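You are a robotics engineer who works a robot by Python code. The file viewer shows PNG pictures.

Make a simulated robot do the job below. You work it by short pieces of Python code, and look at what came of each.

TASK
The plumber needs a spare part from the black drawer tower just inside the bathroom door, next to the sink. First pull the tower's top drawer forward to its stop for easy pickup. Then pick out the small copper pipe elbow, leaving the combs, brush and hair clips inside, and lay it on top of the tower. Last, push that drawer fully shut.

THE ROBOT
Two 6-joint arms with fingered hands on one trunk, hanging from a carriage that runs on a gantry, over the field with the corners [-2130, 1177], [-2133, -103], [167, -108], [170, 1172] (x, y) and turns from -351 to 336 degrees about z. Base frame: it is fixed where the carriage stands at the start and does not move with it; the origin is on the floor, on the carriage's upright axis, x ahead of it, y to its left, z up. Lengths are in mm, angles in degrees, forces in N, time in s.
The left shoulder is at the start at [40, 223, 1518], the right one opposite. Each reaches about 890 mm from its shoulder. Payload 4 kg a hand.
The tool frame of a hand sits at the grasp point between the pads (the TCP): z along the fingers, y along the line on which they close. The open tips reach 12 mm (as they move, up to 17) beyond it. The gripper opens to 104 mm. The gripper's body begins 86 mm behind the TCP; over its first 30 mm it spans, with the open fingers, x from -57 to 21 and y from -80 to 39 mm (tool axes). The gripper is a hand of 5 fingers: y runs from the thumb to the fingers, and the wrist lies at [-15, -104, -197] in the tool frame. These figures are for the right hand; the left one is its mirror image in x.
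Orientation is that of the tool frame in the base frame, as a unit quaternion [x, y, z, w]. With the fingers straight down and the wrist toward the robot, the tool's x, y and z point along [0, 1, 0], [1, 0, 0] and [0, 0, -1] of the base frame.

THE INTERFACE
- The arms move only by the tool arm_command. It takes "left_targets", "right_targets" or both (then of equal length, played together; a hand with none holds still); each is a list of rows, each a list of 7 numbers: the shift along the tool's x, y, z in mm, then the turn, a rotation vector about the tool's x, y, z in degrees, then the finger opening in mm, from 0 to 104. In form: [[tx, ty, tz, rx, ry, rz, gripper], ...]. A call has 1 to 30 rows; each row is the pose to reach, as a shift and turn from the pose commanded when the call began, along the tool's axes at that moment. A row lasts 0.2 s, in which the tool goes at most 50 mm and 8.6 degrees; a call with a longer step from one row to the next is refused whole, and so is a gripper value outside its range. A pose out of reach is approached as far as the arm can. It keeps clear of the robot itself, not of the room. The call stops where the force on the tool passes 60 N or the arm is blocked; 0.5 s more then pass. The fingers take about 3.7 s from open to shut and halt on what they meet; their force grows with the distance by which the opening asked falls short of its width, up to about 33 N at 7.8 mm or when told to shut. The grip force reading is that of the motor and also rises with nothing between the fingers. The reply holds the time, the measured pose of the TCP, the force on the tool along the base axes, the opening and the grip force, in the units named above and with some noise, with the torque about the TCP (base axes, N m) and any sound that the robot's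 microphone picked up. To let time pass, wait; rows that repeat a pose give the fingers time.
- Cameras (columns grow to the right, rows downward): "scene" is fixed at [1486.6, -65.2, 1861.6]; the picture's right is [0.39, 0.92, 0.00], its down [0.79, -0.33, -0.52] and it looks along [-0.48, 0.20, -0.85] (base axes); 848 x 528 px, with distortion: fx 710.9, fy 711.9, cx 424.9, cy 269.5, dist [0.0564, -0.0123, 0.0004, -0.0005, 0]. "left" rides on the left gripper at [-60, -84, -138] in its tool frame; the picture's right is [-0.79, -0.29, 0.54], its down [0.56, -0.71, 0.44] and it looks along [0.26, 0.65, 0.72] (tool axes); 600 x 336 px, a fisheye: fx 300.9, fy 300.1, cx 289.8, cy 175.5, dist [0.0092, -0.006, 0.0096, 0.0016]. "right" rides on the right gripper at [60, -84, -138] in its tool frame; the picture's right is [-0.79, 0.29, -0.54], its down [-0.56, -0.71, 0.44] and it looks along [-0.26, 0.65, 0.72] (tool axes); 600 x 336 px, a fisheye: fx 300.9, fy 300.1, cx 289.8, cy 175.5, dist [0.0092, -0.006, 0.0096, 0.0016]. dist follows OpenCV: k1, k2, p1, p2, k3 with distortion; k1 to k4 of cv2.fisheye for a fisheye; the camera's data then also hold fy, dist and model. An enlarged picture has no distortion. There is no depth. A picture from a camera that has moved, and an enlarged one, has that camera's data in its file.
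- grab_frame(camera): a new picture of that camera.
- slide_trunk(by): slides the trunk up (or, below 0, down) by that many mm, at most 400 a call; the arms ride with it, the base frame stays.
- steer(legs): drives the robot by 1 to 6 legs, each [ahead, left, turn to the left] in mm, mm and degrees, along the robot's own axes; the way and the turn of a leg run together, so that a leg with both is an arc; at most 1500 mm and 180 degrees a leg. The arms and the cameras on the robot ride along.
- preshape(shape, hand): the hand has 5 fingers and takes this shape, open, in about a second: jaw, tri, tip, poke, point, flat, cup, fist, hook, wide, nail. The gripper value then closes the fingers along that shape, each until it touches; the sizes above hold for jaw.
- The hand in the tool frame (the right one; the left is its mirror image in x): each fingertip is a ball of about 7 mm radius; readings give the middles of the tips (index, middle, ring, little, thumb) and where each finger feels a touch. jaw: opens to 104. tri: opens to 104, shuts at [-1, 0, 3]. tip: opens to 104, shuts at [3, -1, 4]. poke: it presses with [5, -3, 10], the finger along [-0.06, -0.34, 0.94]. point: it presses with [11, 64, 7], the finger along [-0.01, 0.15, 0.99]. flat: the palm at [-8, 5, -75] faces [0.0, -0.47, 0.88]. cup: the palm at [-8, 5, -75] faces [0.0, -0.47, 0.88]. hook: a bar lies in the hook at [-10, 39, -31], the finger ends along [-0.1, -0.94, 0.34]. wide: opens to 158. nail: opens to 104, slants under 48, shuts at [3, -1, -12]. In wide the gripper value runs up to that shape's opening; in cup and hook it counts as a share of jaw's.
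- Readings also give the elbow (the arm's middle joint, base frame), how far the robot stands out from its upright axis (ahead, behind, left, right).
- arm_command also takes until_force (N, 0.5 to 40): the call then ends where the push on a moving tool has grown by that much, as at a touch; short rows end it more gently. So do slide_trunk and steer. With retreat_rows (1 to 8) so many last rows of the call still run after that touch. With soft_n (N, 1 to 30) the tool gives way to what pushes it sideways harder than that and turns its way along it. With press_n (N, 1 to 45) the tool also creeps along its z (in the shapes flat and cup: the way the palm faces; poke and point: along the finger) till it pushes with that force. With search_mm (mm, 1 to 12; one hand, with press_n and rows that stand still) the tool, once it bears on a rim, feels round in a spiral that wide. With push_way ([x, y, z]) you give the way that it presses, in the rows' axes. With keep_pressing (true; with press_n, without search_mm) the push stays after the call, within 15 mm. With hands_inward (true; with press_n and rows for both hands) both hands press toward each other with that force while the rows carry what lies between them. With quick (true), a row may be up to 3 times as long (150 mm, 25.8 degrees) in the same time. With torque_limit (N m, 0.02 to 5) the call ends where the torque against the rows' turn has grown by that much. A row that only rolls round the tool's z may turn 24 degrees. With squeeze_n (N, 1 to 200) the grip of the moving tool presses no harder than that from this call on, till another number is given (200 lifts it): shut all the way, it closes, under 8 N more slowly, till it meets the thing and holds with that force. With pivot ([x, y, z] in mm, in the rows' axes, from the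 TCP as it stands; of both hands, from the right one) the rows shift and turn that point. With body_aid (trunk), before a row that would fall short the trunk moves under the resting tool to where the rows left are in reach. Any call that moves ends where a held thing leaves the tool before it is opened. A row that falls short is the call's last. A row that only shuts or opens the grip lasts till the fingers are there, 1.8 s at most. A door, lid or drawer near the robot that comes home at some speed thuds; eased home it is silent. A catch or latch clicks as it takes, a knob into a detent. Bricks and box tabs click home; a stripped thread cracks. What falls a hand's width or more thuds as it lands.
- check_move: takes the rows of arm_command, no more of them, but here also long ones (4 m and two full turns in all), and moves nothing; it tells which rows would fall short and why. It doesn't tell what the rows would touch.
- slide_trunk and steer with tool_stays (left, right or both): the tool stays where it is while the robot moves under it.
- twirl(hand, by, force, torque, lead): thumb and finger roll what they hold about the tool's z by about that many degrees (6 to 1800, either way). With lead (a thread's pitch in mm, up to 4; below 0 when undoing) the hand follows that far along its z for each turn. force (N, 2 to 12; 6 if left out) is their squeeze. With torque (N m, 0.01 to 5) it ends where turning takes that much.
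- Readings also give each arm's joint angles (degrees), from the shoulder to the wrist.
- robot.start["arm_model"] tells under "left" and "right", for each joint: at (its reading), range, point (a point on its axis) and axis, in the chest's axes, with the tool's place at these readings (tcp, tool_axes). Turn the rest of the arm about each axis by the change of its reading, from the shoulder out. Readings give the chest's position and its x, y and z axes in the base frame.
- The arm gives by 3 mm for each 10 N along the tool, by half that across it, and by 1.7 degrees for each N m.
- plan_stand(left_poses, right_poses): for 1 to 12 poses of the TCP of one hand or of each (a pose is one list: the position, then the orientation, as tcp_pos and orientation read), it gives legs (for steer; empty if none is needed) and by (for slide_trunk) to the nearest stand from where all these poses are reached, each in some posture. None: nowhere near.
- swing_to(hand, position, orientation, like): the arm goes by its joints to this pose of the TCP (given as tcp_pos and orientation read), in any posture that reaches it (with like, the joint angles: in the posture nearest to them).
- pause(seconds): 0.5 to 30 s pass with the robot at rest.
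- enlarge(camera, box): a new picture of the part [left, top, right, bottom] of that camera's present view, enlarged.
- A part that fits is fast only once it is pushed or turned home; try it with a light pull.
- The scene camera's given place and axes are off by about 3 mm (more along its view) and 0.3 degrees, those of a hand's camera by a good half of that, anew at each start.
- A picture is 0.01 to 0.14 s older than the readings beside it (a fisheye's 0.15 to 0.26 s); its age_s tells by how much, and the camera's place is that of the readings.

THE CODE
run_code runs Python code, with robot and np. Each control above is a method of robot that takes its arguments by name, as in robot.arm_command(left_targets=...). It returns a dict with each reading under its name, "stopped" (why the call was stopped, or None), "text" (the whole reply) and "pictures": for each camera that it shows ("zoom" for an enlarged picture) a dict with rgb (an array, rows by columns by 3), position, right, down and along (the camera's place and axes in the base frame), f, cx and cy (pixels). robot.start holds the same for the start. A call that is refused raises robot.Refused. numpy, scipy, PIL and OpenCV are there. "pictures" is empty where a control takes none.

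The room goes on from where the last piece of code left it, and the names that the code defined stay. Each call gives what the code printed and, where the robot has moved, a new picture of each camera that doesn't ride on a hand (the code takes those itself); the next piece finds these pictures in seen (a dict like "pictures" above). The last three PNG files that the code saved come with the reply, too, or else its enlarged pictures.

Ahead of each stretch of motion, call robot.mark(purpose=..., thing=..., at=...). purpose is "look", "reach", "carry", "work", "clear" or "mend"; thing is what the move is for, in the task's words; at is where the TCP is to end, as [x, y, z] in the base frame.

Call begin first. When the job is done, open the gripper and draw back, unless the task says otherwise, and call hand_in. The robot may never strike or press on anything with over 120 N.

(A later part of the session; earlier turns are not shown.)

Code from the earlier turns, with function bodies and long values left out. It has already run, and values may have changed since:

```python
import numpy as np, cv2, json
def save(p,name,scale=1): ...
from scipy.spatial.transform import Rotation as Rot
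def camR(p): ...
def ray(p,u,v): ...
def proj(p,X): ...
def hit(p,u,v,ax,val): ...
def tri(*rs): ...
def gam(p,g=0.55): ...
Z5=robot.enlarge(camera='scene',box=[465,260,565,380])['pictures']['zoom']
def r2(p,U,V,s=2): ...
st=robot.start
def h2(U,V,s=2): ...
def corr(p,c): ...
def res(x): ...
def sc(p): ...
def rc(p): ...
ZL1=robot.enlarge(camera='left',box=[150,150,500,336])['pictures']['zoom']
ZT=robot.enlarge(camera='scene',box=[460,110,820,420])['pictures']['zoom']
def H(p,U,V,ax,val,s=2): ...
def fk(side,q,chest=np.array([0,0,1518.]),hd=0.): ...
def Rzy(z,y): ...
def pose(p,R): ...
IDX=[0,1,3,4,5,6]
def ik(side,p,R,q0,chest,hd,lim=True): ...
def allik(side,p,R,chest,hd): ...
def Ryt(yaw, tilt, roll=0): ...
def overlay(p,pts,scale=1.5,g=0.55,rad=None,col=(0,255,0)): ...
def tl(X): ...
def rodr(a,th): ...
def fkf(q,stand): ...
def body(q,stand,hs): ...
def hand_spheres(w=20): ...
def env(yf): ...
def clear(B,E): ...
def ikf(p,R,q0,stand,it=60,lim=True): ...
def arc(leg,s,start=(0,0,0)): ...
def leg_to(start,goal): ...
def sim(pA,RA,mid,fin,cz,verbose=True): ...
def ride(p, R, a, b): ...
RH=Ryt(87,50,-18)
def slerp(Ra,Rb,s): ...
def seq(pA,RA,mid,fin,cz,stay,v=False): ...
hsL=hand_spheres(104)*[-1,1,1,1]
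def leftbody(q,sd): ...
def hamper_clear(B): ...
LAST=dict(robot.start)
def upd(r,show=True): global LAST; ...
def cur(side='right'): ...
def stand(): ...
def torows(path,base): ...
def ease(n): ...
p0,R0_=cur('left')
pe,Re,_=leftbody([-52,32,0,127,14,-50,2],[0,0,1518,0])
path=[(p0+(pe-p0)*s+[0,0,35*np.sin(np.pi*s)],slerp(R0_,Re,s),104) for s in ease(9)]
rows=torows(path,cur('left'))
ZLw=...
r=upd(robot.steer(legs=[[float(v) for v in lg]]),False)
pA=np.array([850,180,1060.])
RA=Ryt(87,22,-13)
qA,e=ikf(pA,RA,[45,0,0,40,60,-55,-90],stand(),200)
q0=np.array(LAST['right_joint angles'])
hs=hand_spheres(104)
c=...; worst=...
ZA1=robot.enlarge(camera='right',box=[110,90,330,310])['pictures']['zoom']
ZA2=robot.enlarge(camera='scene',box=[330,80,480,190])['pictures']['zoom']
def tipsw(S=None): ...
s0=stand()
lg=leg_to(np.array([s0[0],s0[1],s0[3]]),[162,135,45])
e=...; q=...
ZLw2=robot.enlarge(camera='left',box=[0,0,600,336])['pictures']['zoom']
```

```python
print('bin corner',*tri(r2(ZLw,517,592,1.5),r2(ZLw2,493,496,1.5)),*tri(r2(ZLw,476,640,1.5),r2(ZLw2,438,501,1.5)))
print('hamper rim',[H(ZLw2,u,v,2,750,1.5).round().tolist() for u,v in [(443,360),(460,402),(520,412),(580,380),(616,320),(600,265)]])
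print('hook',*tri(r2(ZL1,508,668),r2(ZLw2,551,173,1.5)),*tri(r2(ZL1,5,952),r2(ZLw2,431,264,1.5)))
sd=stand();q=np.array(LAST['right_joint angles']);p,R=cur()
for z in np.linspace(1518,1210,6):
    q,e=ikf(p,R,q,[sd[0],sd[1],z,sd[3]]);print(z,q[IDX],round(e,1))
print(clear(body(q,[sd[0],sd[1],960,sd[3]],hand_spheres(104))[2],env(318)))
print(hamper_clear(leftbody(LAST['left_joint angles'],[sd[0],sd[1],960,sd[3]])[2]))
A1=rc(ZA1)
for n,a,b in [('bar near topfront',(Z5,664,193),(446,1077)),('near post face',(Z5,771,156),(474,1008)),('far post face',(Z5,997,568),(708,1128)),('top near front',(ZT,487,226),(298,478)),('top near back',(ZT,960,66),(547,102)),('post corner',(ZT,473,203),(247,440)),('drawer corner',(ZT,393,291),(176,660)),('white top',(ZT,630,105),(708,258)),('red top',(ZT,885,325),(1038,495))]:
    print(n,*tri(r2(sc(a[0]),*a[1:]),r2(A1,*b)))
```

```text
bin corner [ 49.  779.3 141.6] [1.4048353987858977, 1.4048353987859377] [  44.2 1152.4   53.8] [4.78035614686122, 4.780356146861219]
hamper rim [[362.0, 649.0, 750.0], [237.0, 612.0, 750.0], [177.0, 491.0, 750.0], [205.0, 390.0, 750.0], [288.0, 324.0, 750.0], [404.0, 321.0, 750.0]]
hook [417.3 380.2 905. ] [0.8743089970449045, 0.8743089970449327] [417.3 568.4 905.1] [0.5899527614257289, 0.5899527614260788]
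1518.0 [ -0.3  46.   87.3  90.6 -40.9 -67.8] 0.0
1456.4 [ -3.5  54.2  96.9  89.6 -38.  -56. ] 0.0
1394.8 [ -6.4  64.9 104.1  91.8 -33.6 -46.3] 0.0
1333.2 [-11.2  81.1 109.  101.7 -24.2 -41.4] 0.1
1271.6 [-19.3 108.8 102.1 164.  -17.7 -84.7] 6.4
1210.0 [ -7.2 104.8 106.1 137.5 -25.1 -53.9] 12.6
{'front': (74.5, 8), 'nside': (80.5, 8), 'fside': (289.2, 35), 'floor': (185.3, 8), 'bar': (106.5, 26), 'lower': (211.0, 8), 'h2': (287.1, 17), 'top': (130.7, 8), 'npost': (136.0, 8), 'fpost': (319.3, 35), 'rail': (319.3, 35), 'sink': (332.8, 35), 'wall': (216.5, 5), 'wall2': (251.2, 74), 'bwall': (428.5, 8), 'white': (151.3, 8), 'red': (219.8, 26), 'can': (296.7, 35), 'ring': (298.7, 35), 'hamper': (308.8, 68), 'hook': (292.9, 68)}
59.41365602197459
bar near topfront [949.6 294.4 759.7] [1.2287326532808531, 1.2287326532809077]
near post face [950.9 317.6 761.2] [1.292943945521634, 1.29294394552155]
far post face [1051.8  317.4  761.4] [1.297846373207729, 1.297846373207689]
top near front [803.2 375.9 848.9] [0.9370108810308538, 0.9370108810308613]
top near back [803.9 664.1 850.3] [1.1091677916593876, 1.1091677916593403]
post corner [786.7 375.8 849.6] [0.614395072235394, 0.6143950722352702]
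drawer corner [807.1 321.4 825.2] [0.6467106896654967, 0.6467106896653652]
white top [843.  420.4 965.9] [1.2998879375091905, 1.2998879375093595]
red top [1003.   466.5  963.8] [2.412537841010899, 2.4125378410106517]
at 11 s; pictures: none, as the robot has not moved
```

```python
for stay,cz in ((185,1015),(195,1010)):
    q=np.array(LAST['right_joint angles']);p,R=cur()
    for z in np.linspace(1519,1519-stay,6):
        q,e=ikf(p,R,q,[sd[0],sd[1],z,sd[3]])
    print(z,q[IDX],round(e,1))
    pB=p-[0,0,z-cz];pC=np.array([1000,245,775]);s2=[sd[0],sd[1],cz,sd[3]]
    for s in np.linspace(0,1,7):
        q,e=ikf(pB+(pC-pB)*s,slerp(R,RH,s),q,s2);c=clear(body(q,s2,hand_spheres(104))[2],env(318));k=min(c,key=lambda k:c[k][0]);print(pB+(pC-pB)*s,q[IDX],round(e,1),k,c[k])
    for y in (345,296,200,150,100,60):
        q,e=ikf([1008,y,755],RH,q,s2);print(y,q[IDX],round(e,1))
```

```text
1334.0 [-11.1  80.8 109.  101.5 -24.4 -41.4] 0.0
[851.1 173.7 741.5] [-11.1  80.8 109.  101.5 -24.4 -41.4] 0.0 front (81.0, 8)
[875.9 185.6 747.1] [ -1.1  70.2 103.1 100.3 -32.9 -46.9] 0.0 bar (68.9, 26)
[900.7 197.5 752.7] [  6.3  63.5  96.7 102.2 -37.4 -53.5] 0.1 bar (53.6, 26)
[925.5 209.3 758.2] [ 13.   58.3  89.5 105.  -40.8 -60.4] 0.1 bar (40.5, 17)
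[950.4 221.2 763.8] [ 19.7  53.8  81.3 108.3 -43.9 -67.8] 0.0 bar (34.3, 8)
[975.2 233.1 769.4] [ 26.8  49.9  71.8 111.9 -47.2 -75.8] 0.0 front (32.3, 8)
[1000.  245.  775.] [ 34.8  46.3  59.9 115.4 -51.4 -84.6] 0.0 front (23.5, 8)
345 [ 49.   33.   44.  103.3 -52.  -90.9] 0.0
296 [ 43.1  38.5  49.8 108.7 -53.  -89.3] 0.1
200 [ 35.1  49.2  51.3 122.4 -57.1 -92.6] 0.0
150 [ 32.7  54.   48.  129.  -61.2 -96. ] 0.0
100 [ 32.4  57.7  41.7 133.3 -67.3 -99.5] 0.0
60 [  35.8   59.5   33.   133.2  -74.4 -102.6] 0.0
1324.0 [-12.7  85.  109.4 106.  -21.5 -42.6] 0.1
[851.1 173.7 746.5] [-12.7  85.  109.4 106.  -21.5 -42.6] 0.1 front (81.0, 8)
[875.9 185.6 751.2] [ -1.3  71.8 103.8 101.1 -32.3 -46. ] 0.0 bar (69.9, 26)
[900.7 197.5 756. ] [  6.4  64.5  97.3 102.3 -37.3 -52.4] 0.0 bar (55.0, 26)
[925.5 209.3 760.8] [ 13.2  59.   90.1 104.8 -40.7 -59.3] 0.1 bar (42.0, 17)
[950.4 221.2 765.5] [ 19.9  54.3  82.  108.  -43.8 -66.7] 0.0 bar (35.7, 8)
[975.2 233.1 770.2] [ 26.8  50.3  72.5 111.5 -47.1 -74.7] 0.0 front (32.3, 8)
[1000.  245.  775.] [ 34.8  46.6  60.8 115.1 -51.1 -83.6] 0.0 front (23.5, 8)
345 [ 48.6  33.1  45.4 102.7 -51.8 -89.5] 0.0
296 [ 42.9  38.8  50.9 108.3 -52.7 -88.1] 0.1
200 [ 34.9  49.6  52.3 122.3 -56.7 -91.7] 0.0
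150 [ 32.3  54.4  49.1 129.1 -60.7 -95.1] 0.0
100 [ 31.8  58.2  43.  133.7 -66.6 -98.8] 0.0
60 [  34.6   60.1   34.8  134.1  -73.5 -101.7] 0.0
at 11 s; pictures: none, as the robot has not moved
```

```python
robot.mark(purpose='reach',thing='top drawer handle',at=[851,174,745])
r=upd(robot.slide_trunk(by=-316),False);print(r['stopped'],stand(),LAST['right_tcp_pos'])
if r['stopped'] is None:
    upd(robot.slide_trunk(by=-188,tool_stays='right'))
ZB=robot.enlarge(camera='right',box=[60,0,400,336])['pictures']['zoom'];save(gam(ZB),'z1.png',2)
```

```text
None [161.7, 134.1, 1202.4, np.float64(44.5624505801386)] [851.1, 173.8, 743.6]
t: 19.0
left_tcp_pos: [26.7, 512.6, 476.6]
left_orientation: [0.527, 0.839, -0.088, -0.109]
left_force: [-0.8, -0.7, 0.2]
left_moment: [-0.04, 0.06, 0.04]
left_width: 103.8
left_finger_force: 0.0
left_shape: jaw
left_fingertips: [[-10.8, 58.1, 2.8], [9.4, 58.6, 4.2], [31.0, 58.6, 0.2], [56.0, 55.2, -17.8], [-0.1, -59.2, 2.1]]
left_joint angles: [-51.9, 31.5, 0.0, 127.2, 13.6, -50.4, 1.9]
left_elbow: [-244.9, 302.3, 809.9]
right_tcp_pos: [851.3, 174.1, 743.9]
right_orientation: [0.051, 0.974, 0.187, 0.118]
right_force: [-0.5, 0.2, -0.2]
right_moment: [-0.02, -0.01, 0.01]
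right_width: 103.9
right_finger_force: 0.1
right_shape: jaw
right_fingertips: [[10.5, 57.5, 2.7], [-10.3, 58.8, 4.0], [-30.6, 58.6, 0.1], [-55.3, 54.8, -18.4], [0.0, -59.8, 1.8]]
right_joint angles: [-11.8, 82.6, 0.0, 109.3, 103.4, -23.2, -41.8]
right_elbow: [600.2, -224.0, 964.8]
trunk travel left (down, up): [-267.0, 533.0]
robot x, y, heading: [161.4, 132.2, 44.5]
stands out: [592.0, 249.0, 477.0, 631.0]
chest position: [160.7, 134.3, 1013.9]
chest axes: [[0.7125, 0.7017, 0.0], [-0.7017, 0.7125, 0.0], [0.0, 0.0, 1.0]]
at 19 s; pictures: scene, z1.png
```

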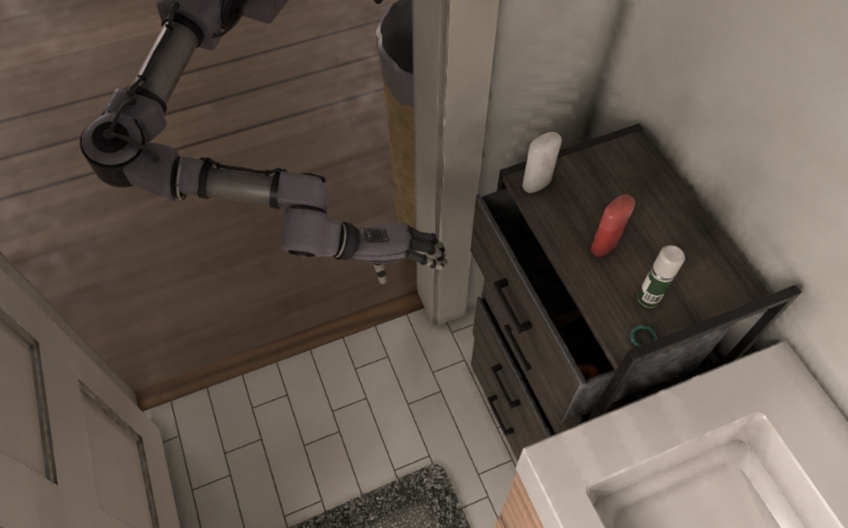

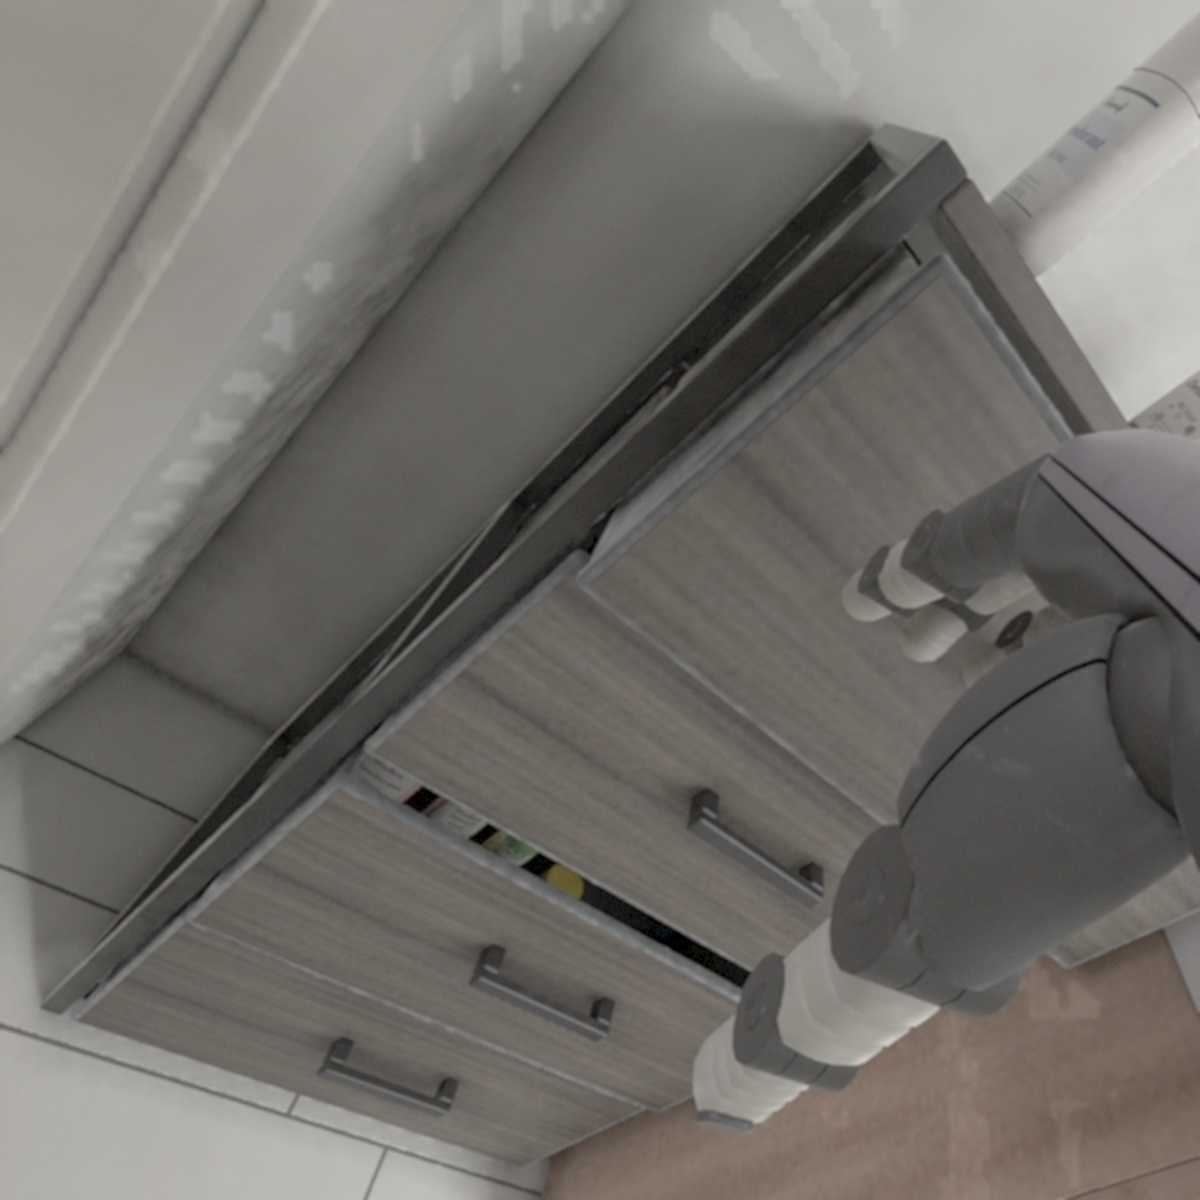

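```python
def check(path,yf,skip=(),v=True,sd=None,q=None):
    q=np.array(LAST['right_joint angles']) if q is None else q;sd=sd or stand();worst=1e9;emax=0
    E={k:b for k,b in env(yf).items() if k not in skip}
    for p,R,w in path:
        q,e=ikf(p,R,q,sd,100);c=clear(body(q,sd,hand_spheres(w))[2],E);ks=sorted(c,key=lambda k:c[k][0])[:2];worst=min(worst,c[ks[0]][0]);emax=max(emax,e)
        if v: print(np.array(p),q[IDX].round(),round(e,1),[(k,c[k]) for k in ks])
    return worst,emax
def brief(r):
    upd(r,False)
    print('stopped:',r['stopped']);print('\n'.join(l for l in r['text'].split('\n') if not l.startswith(('left','stands','chest axes','trunk travel'))))
pB,RB=cur();pC=np.array([1003,258,778.]);SB=dict(LAST)
n=13
path=[(pB+(pC-pB)*np.array([s,s**1.3,s]),slerp(RB,RH,s),max(30,104-(i+1)*6.2)) for i,s in enumerate(ease(n))]
w_,e_=check(path,318);rows=torows(path,cur());c=robot.check_move(right_targets=rows);print(c['text'])
if w_>15 and c['text'].startswith('every'):
    robot.mark(purpose='reach',thing='top drawer handle',at=pC.tolist())
    brief(robot.arm_command(right_targets=rows))
    ZC=robot.enlarge(camera='right',box=[170,100,400,330])['pictures']['zoom'];SC=dict(LAST)
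    ZCs=robot.enlarge(camera='scene',box=[420,240,560,360])['pictures']['zoom']
    bar=np.array([[952,293.3,764.5],[1053,293.3,764.5],[952,293.3,752.5],[1053,293.3,752.5],[952,317.5,764.5],[1053,317.5,764.5]])
    save(overlay(rc(ZC),np.vstack([tipsw(),bar]),2,rad=[7]*5+[.5]*6),'z1.png');save(overlay(sc(ZCs),np.vstack([tipsw(),bar]),2,rad=[7]*5+[.5]*6),'z2.png')
```

```text
[857.  175.3 745.2] [ -9.  80. 108. 103. -26. -44.] 0.0 [('front', (82.5, 8)), ('bar', (88.2, 26))]
[865.8 178.  747.1] [ -6.  76. 106. 103. -29. -46.] 0.0 [('front', (83.0, 8)), ('bar', (83.9, 26))]
[876.9 182.4 749.7] [ -2.  72. 103. 103. -32. -48.] 0.0 [('bar', (78.0, 26)), ('front', (82.0, 8))]
[889.9 188.3 752.6] [  2.  68. 100. 104. -35. -51.] 0.0 [('bar', (71.3, 26)), ('front', (79.6, 8))]
[904.3 195.5 755.8] [  7.  64.  96. 104. -37. -55.] 0.0 [('bar', (64.5, 17)), ('front', (75.8, 8))]
[919.4 203.7 759.2] [ 11.  60.  91. 105. -40. -59.] 0.0 [('bar', (55.2, 17)), ('front', (70.9, 8))]
[934.9 212.7 762.7] [ 16.  57.  87. 106. -42. -63.] 0.0 [('bar', (48.1, 17)), ('front', (65.2, 8))]
[950.  222.1 766.1] [ 20.  54.  82. 107. -44. -67.] 0.0 [('bar', (39.3, 8)), ('front', (59.1, 8))]
[964.4 231.4 769.3] [ 24.  51.  77. 109. -46. -71.] 0.0 [('bar', (34.4, 8)), ('front', (52.9, 8))]
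[977.4 240.1 772.2] [ 28.  49.  71. 110. -48. -75.] 0.0 [('bar', (30.6, 8)), ('front', (47.0, 8))]
[988.5 247.8 774.8] [ 32.  47.  66. 111. -49. -78.] 0.0 [('bar', (27.6, 8)), ('front', (42.0, 8))]
[997.3 253.9 776.7] [ 35.  46.  62. 112. -51. -82.] 0.0 [('bar', (25.3, 8)), ('front', (38.2, 8))]
[1003.  258.  778.] [ 37.  45.  59. 113. -52. -84.] 0.0 [('bar', (24.3, 8)), ('front', (34.3, 8))]
every row is in reach
right fingertips at the last pose, as now bent (base frame): [[995.0, 301.0, 819.0], [1015.0, 296.0, 823.0], [1033.0, 287.0, 830.0], [1049.0, 265.0, 842.0], [1001.0, 222.0, 732.0]]
stopped: None
t: 22.2
right_tcp_pos: [1003.0, 259.0, 779.8]
right_orientation: [0.089, 0.892, 0.415, 0.152]
right_force: [-0.7, 0.3, -0.5]
right_moment: [-0.01, 0.0, 0.02]
right_width: 27.3
right_finger_force: 0.1
right_shape: jaw
right_fingertips: [[7.0, 20.9, 4.1], [-10.0, 22.0, 4.1], [-28.0, 22.3, 0.6], [-47.4, 23.6, -11.5], [-0.1, -22.0, 3.8]]
right_joint angles: [36.9, 44.7, 0.0, 59.1, 113.0, -51.6, -83.8]
right_elbow: [638.0, -51.2, 836.3]
right joints allow a turn about the tool's z of: [20.0, -30.0]
robot x, y, heading: [161.4, 132.2, 44.5]
chest position: [160.7, 134.3, 1014.0]
at 22 s; pictures: scene, z1.png, z2.png
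```

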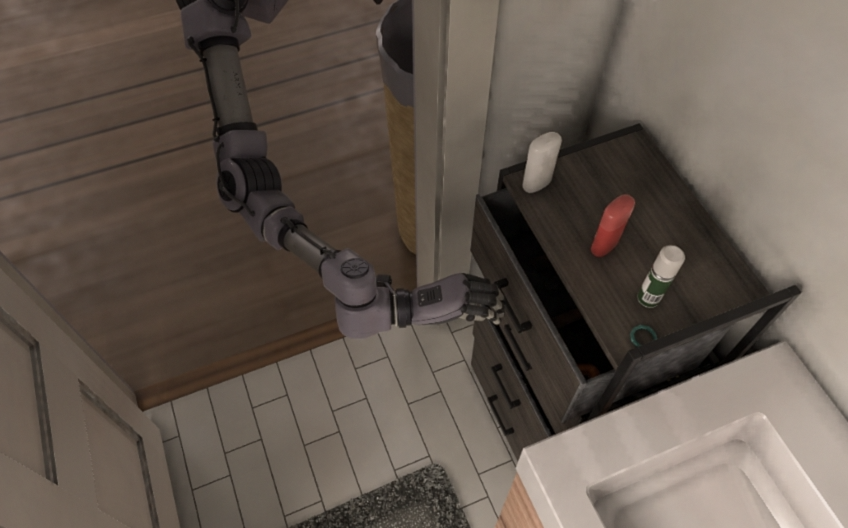

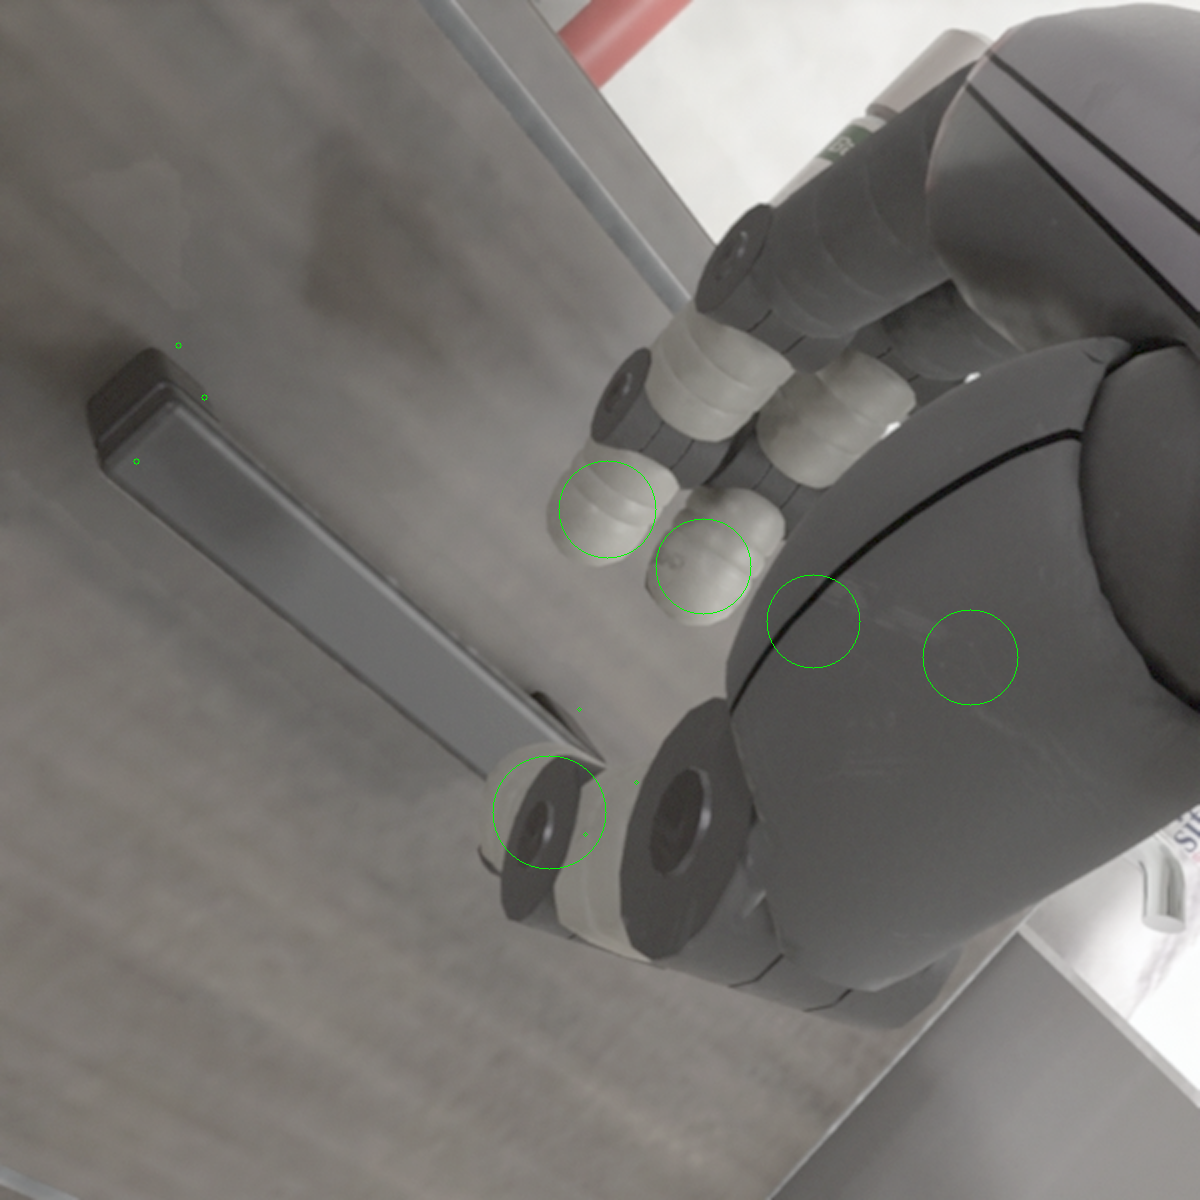

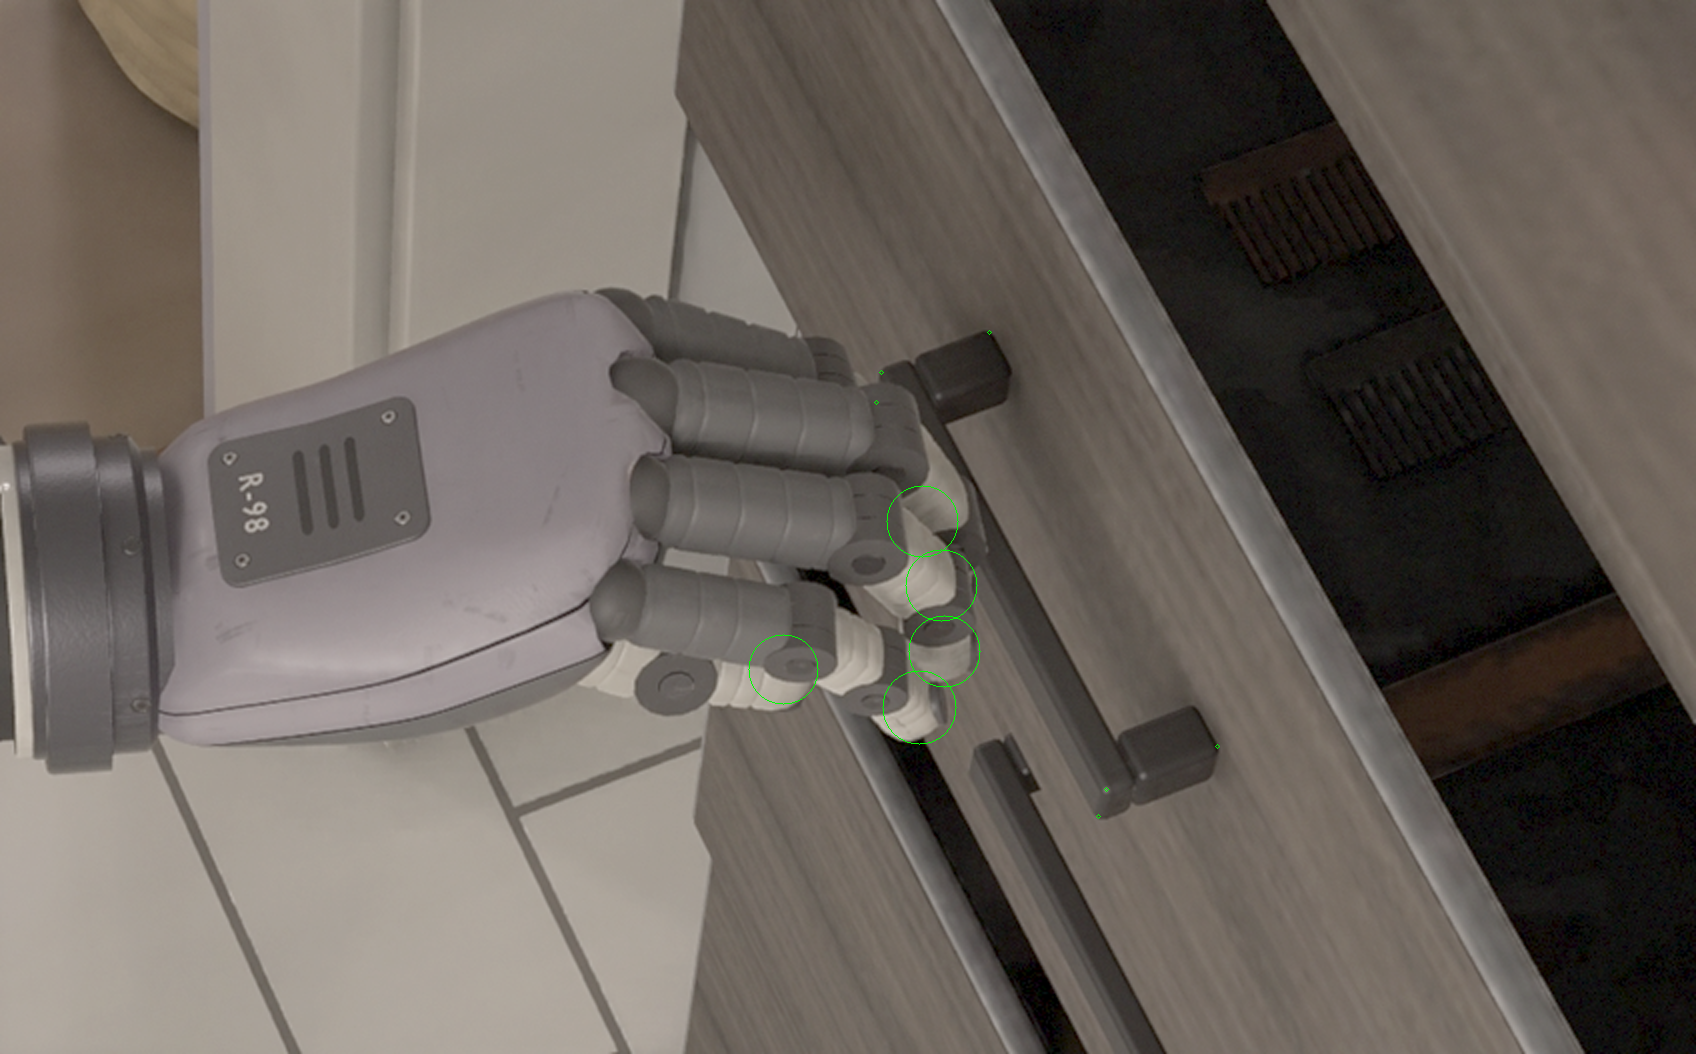

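```python
C=rc(ZC)
for n,a,b in [('near tf',(664,193),(172,398)),('near bf',(657,226),(103,470)),('near post',(771,156),(153,347)),('far tf',(884,617),(606,768)),('far post',(997,568),(541,691)),('near top back',(690,184),(166,381))]:
    print(n,*tri(r2(sc(Z5),*a),r2(C,*b)))
p,R=cur();print(tipsw()-p)
print(R)
```

```text
near tf [949.8 295.1 761.3] [0.025826069935698498, 0.025826069935675215]
near bf [950.2 294.5 748.8] [0.06050271875123279, 0.06050271875123943]
near post [950.3 318.9 761.6] [0.1310876083127741, 0.13108760831280084]
far tf [1050.6  295.3  761.5] [2.2207144226903597, 2.220714422690323]
far post [1049.   320.7  760.7] [2.322290709039295, 2.322290709039613]
near top back [949.7 300.9 761.5] [0.29923229524991324, 0.2992322952497216]
[[ -4.5  18.3  12.2]
 [ 11.5  14.1  16.4]
 [ 27.2   6.7  22.3]
 [ 41.3  -6.6  34.5]
 [  0.7 -11.4 -19.2]]
[[-0.9  0.   0.3]
 [ 0.3  0.6  0.7]
 [-0.2  0.8 -0.6]]
at 22 s; pictures: none, as the robot has not moved
```

```python
p,R=cur()
path=[([1002.5,267,776],R,30),([1002,278,770],R,30),([1001,286.5,764.5],R,26),([1001,291.5,759.5],R,21),([1001,294.5,756],R,16),([1001,295,755.5],R,11),([1001,295,755.5],R,0)]
robot.mark(purpose='reach',thing='top drawer handle',at=[1001,295,755.5])
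brief(robot.arm_command(right_targets=torows(path,cur())))
ZD=robot.enlarge(camera='right',box=[170,100,400,330])['pictures']['zoom']
ZDs=robot.enlarge(camera='scene',box=[440,250,570,360])['pictures']['zoom']
save(overlay(rc(ZD),tipsw(),2,rad=[7]*5),'z1.png');save(overlay(sc(ZDs),tipsw(),2,rad=[7]*5),'z2.png');print(tipsw())
```

```text
stopped: None
t: 24.4
right_tcp_pos: [999.8, 294.4, 755.3]
right_orientation: [0.089, 0.894, 0.412, 0.154]
right_force: [-1.0, -1.0, 0.9]
right_moment: [-0.14, -0.09, 0.01]
right_width: 15.9
right_finger_force: 32.7
right_shape: jaw
right_fingertips: [[6.8, 11.4, 3.2], [-9.7, 16.8, 2.7], [-27.3, 13.4, -0.3], [-46.0, 13.0, -12.3], [0.3, -7.4, -0.6]]
right_touch: [[5.9, 12.0, -2.5], [-10.4, 13.0, 3.0], [-24.3, 11.3, 6.8], -, [-1.0, -2.9, 1.9]]
right_joint angles: [39.9, 39.4, 0.0, 54.4, 109.2, -51.4, -87.2]
right_elbow: [637.1, -16.4, 830.2]
right joints allow a turn about the tool's z of: [30.0, -20.0]
robot x, y, heading: [161.4, 132.2, 44.5]
chest position: [160.5, 134.2, 1014.1]
[[ 994.9  306.   760.7]
 [1010.4  304.4  768.4]
 [1025.7  295.   771.2]
 [1039.   280.9  782.1]
 [ 999.1  289.3  750. ]]
at 24 s; pictures: scene, z1.png, z2.png
```

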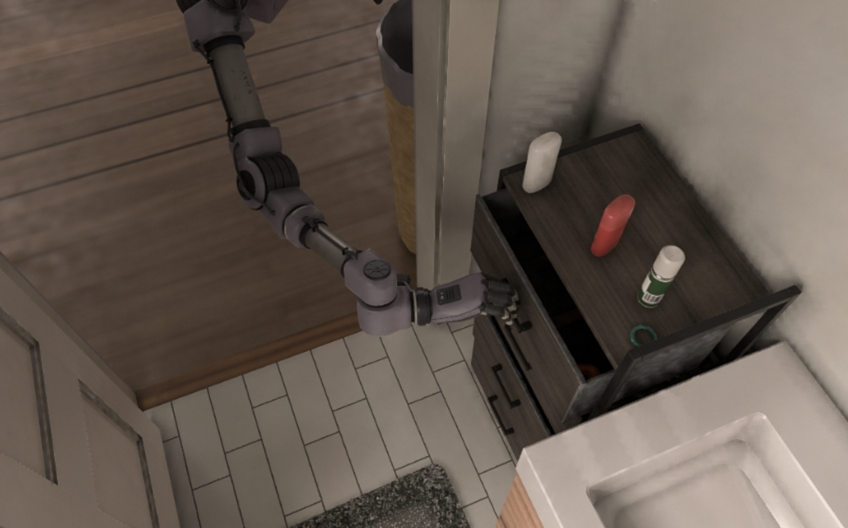

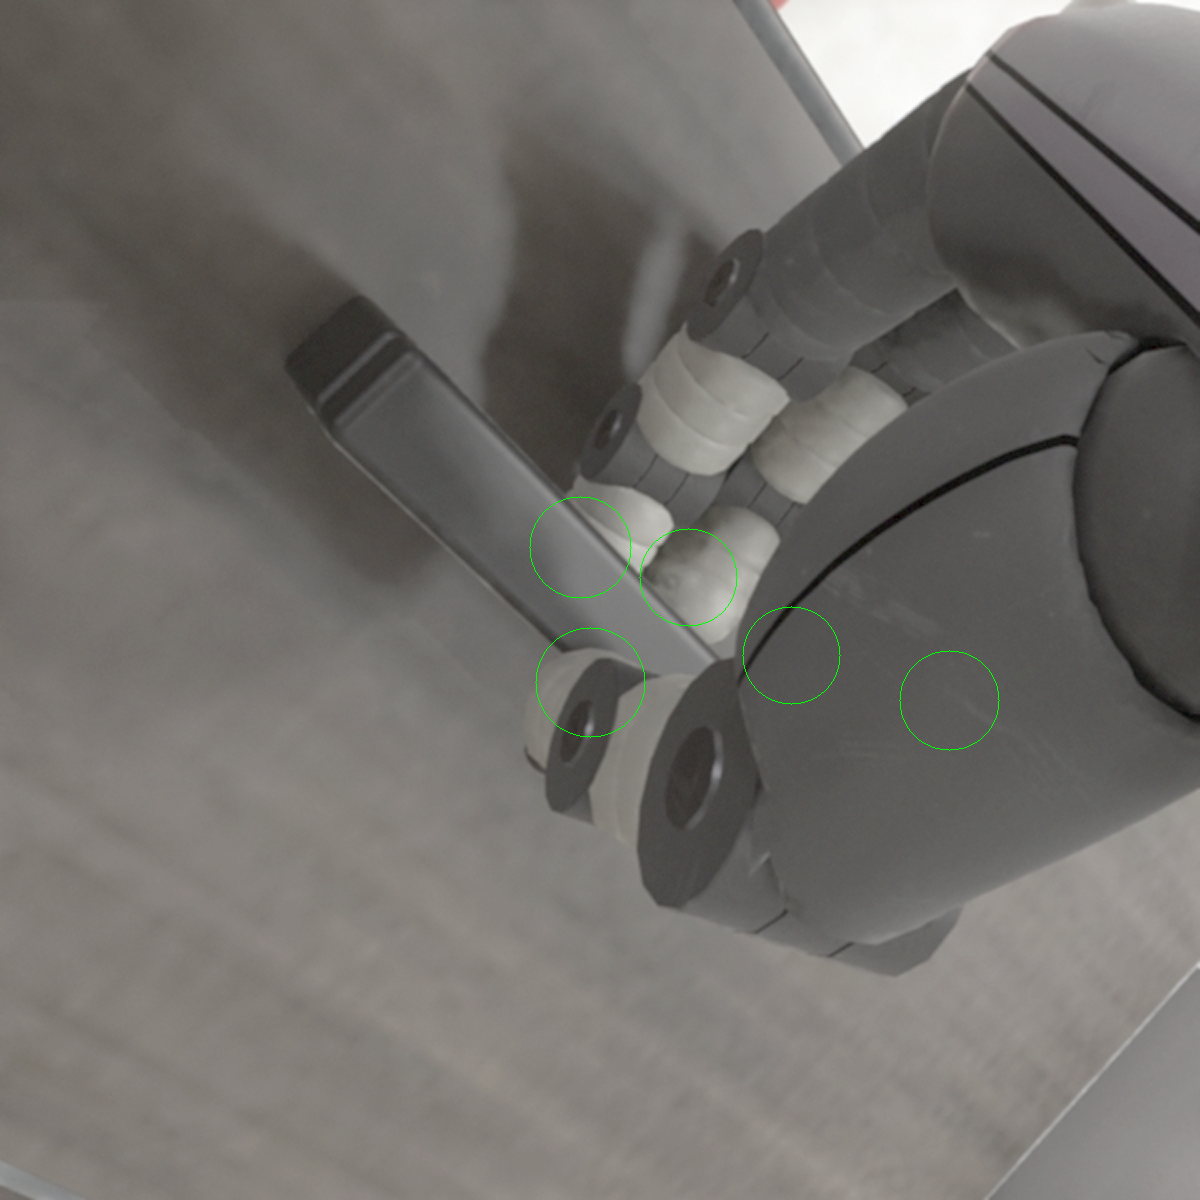

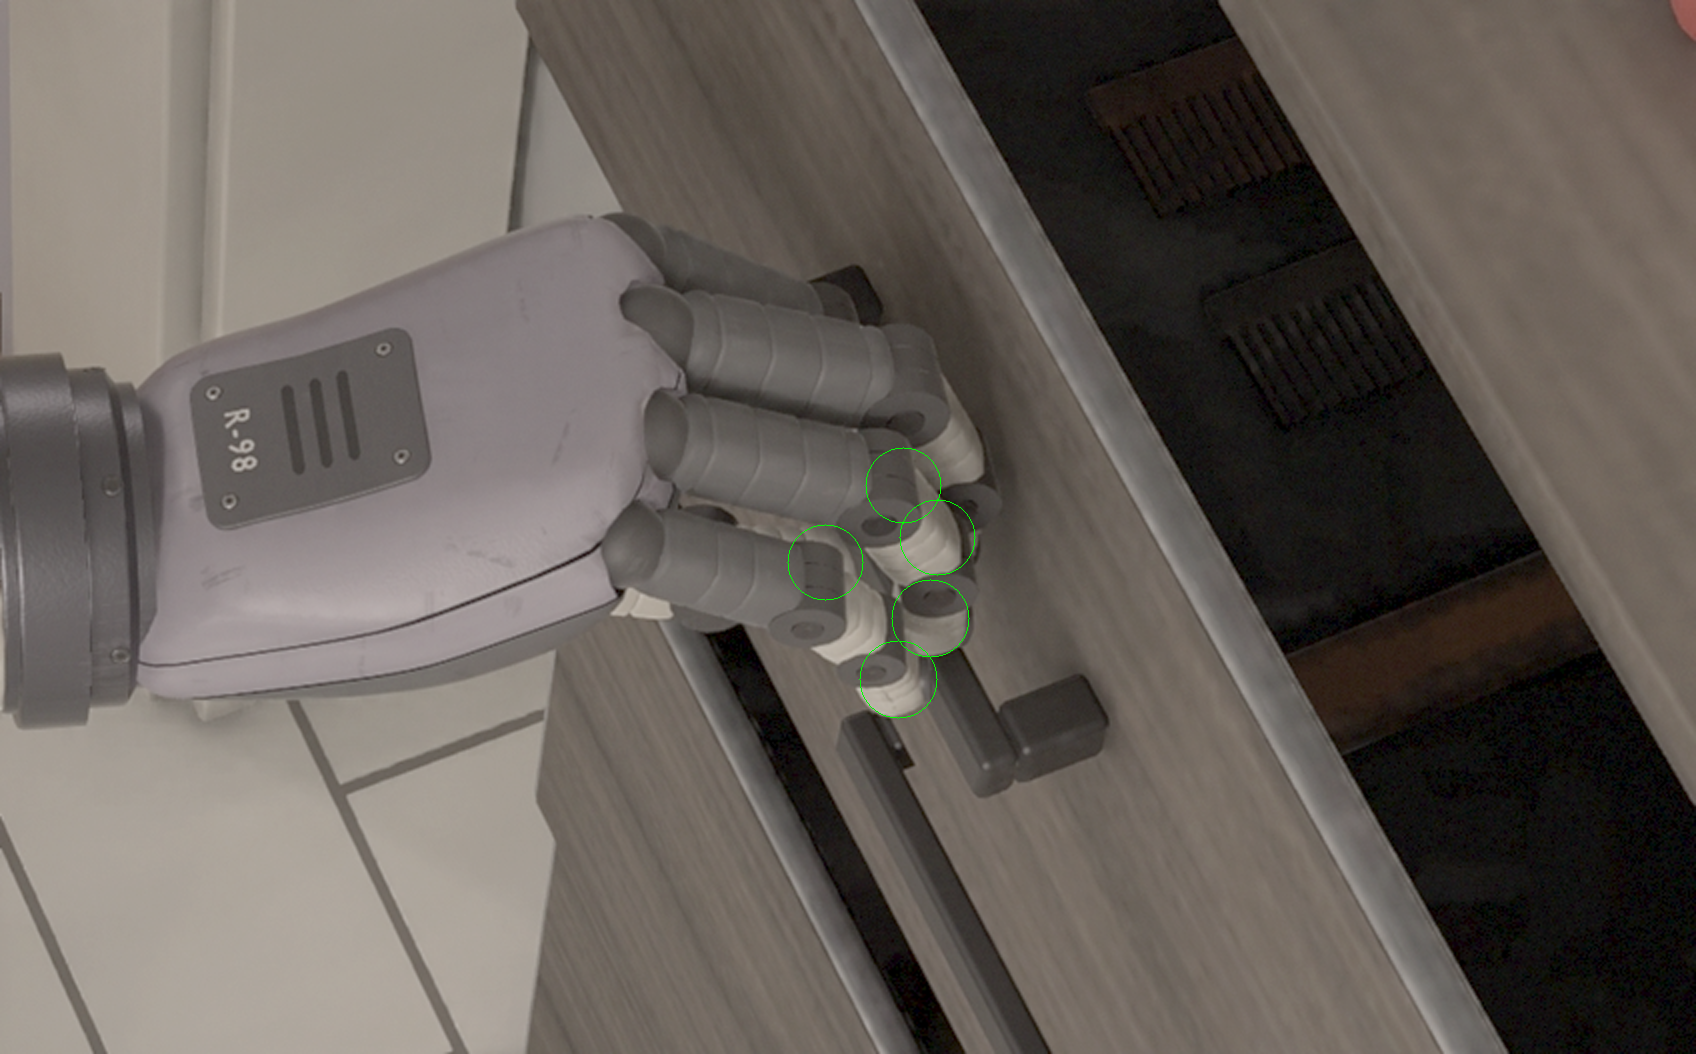

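```python
p,_=cur();print(Rot.from_matrix(RH).as_quat().round(3).tolist())
ds=[3,8]+list(range(16,233,8))
path=[(p+[0,-d,0],RH,0) for d in ds];rows=torows(path,(p,RH));print(len(rows),robot.check_move(right_targets=rows)['text'])
robot.mark(purpose='work',thing='top drawer',at=[1000,120,755])
brief(robot.arm_command(right_targets=rows,until_force=15,soft_n=8))
ZE=robot.enlarge(camera='scene',box=[330,170,680,470])['pictures']['zoom'];save(gam(ZE,.5),'z1.png',2)
```

```text
[0.09, 0.893, 0.414, 0.153]
30 every row is in reach
right fingertips at the last pose, as now bent (base frame): [[995.0, 74.0, 760.0], [1011.0, 73.0, 767.0], [1026.0, 64.0, 770.0], [1040.0, 49.0, 780.0], [1000.0, 57.0, 748.0]]
stopped: stopped in row 25 (right hand): the force on the tool changed by as much as was asked; the commanded pose now lies on the row's line, as far along as the tool got
t: 32.5
right_tcp_pos: [999.4, 122.9, 753.6]
right_orientation: [0.083, 0.894, 0.413, 0.154]
right_force: [-0.4, 5.6, 1.8]
right_moment: [-0.2, -0.15, -0.08]
right_width: 12.0
right_finger_force: 32.6
right_shape: jaw
right_fingertips: [[7.4, 16.2, 4.0], [-10.7, 19.0, 5.0], [-27.4, 12.6, 0.0], [-44.3, 10.8, -11.6], [-1.4, -0.7, -2.0]]
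right_touch: [[6.0, 13.5, -0.3], [-10.2, 15.1, 6.7], [-23.1, 13.4, 7.1], -, [-2.2, 0.9, 2.9]]
right_joint angles: [28.3, 57.5, 0.0, 48.8, 134.9, -62.5, -98.2]
right_elbow: [631.6, -121.0, 865.6]
right joints allow a turn about the tool's z of: [40.0, -10.0]
robot x, y, heading: [161.4, 132.1, 44.4]
chest position: [161.6, 135.7, 1014.5]
stopped in row 25 (right hand): the force on the tool changed by as much as was asked; the commanded pose now lies on the row's line, as far along as the tool got
at 32 s; pictures: scene, z1.png
```

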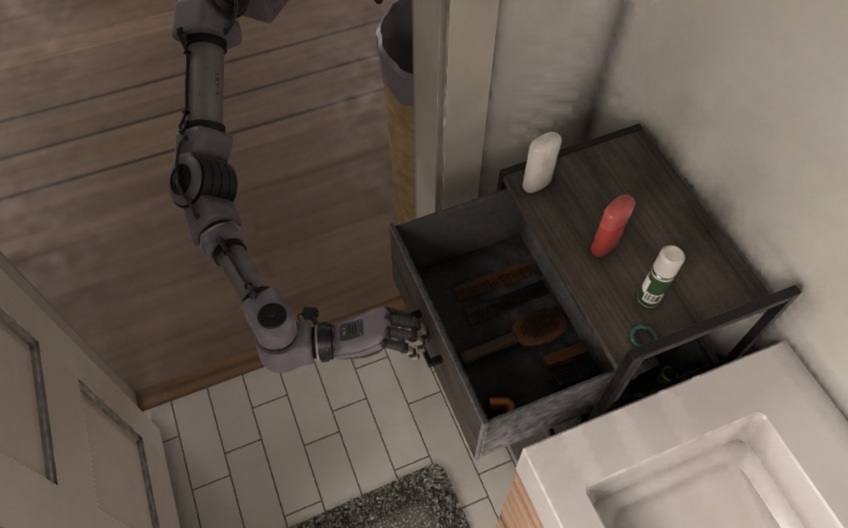

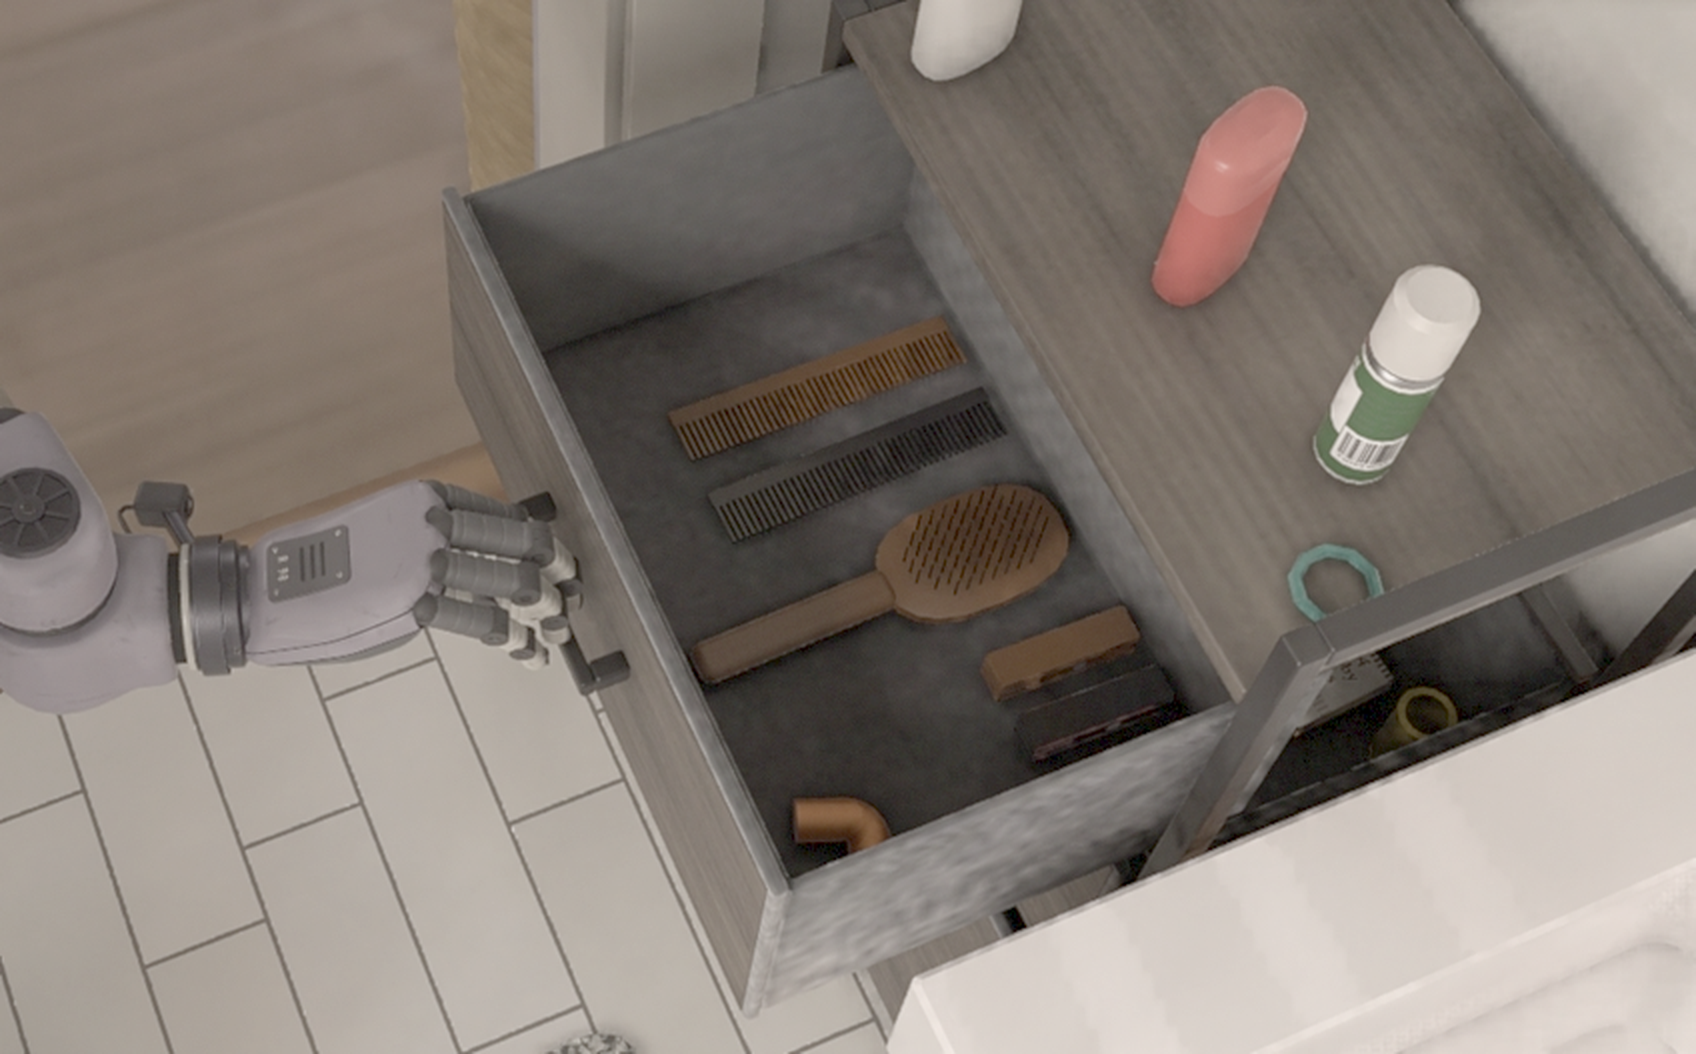

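```python
E_=sc(ZE)
print('handle far tf',H(E_,585,680,2,761.5),'post',H(E_,629,664,2,761.5))
print('front top corners',H(E_,443,192,2,826),H(E_,770,895,2,826),H(E_,788,890,2,826),H(E_,456,188,2,826))
print('side top',H(E_,465,197,2,822),H(E_,790,880,2,822),H(E_,1232,701,2,822))
for z in (645,650,655,660): print(z,'floor corner',H(E_,903,225,2,z),H(E_,545,352,2,z))
print('top corner',H(E_,846,22,2,850))
ZE2=robot.enlarge(camera='scene',box=[465,370,545,440])['pictures']['zoom'];save(gam(ZE2,.5),'z1.png',2)
ZE3=robot.enlarge(camera='right',box=[100,30,400,330])['pictures']['zoom'];save(gam(ZE3,.55),'z2.png',1.5)
```

```text
handle far tf [1049.6  128.9  761.5] post [1050.1  151.3  761.5]
front top corners [805.7 154.2 826. ] [1196.4  151.8  826. ] [1197.3  159.8  826. ] [805.9 161.1 826. ]
side top [810.1 164.1 822. ] [1192.6  163.3  822. ] [1193.4  379.9  822. ]
645 floor corner [810.6 431.1 645. ] [810.4 206.1 645. ]
650 floor corner [813.4 429.  650. ] [813.2 205.  650. ]
655 floor corner [816.2 427.  655. ] [816.  203.9 655. ]
660 floor corner [819.  424.9 660. ] [818.8 202.8 660. ]
top corner [802.3 376.2 850. ]
at 32 s; pictures: z1.png, z2.png
```

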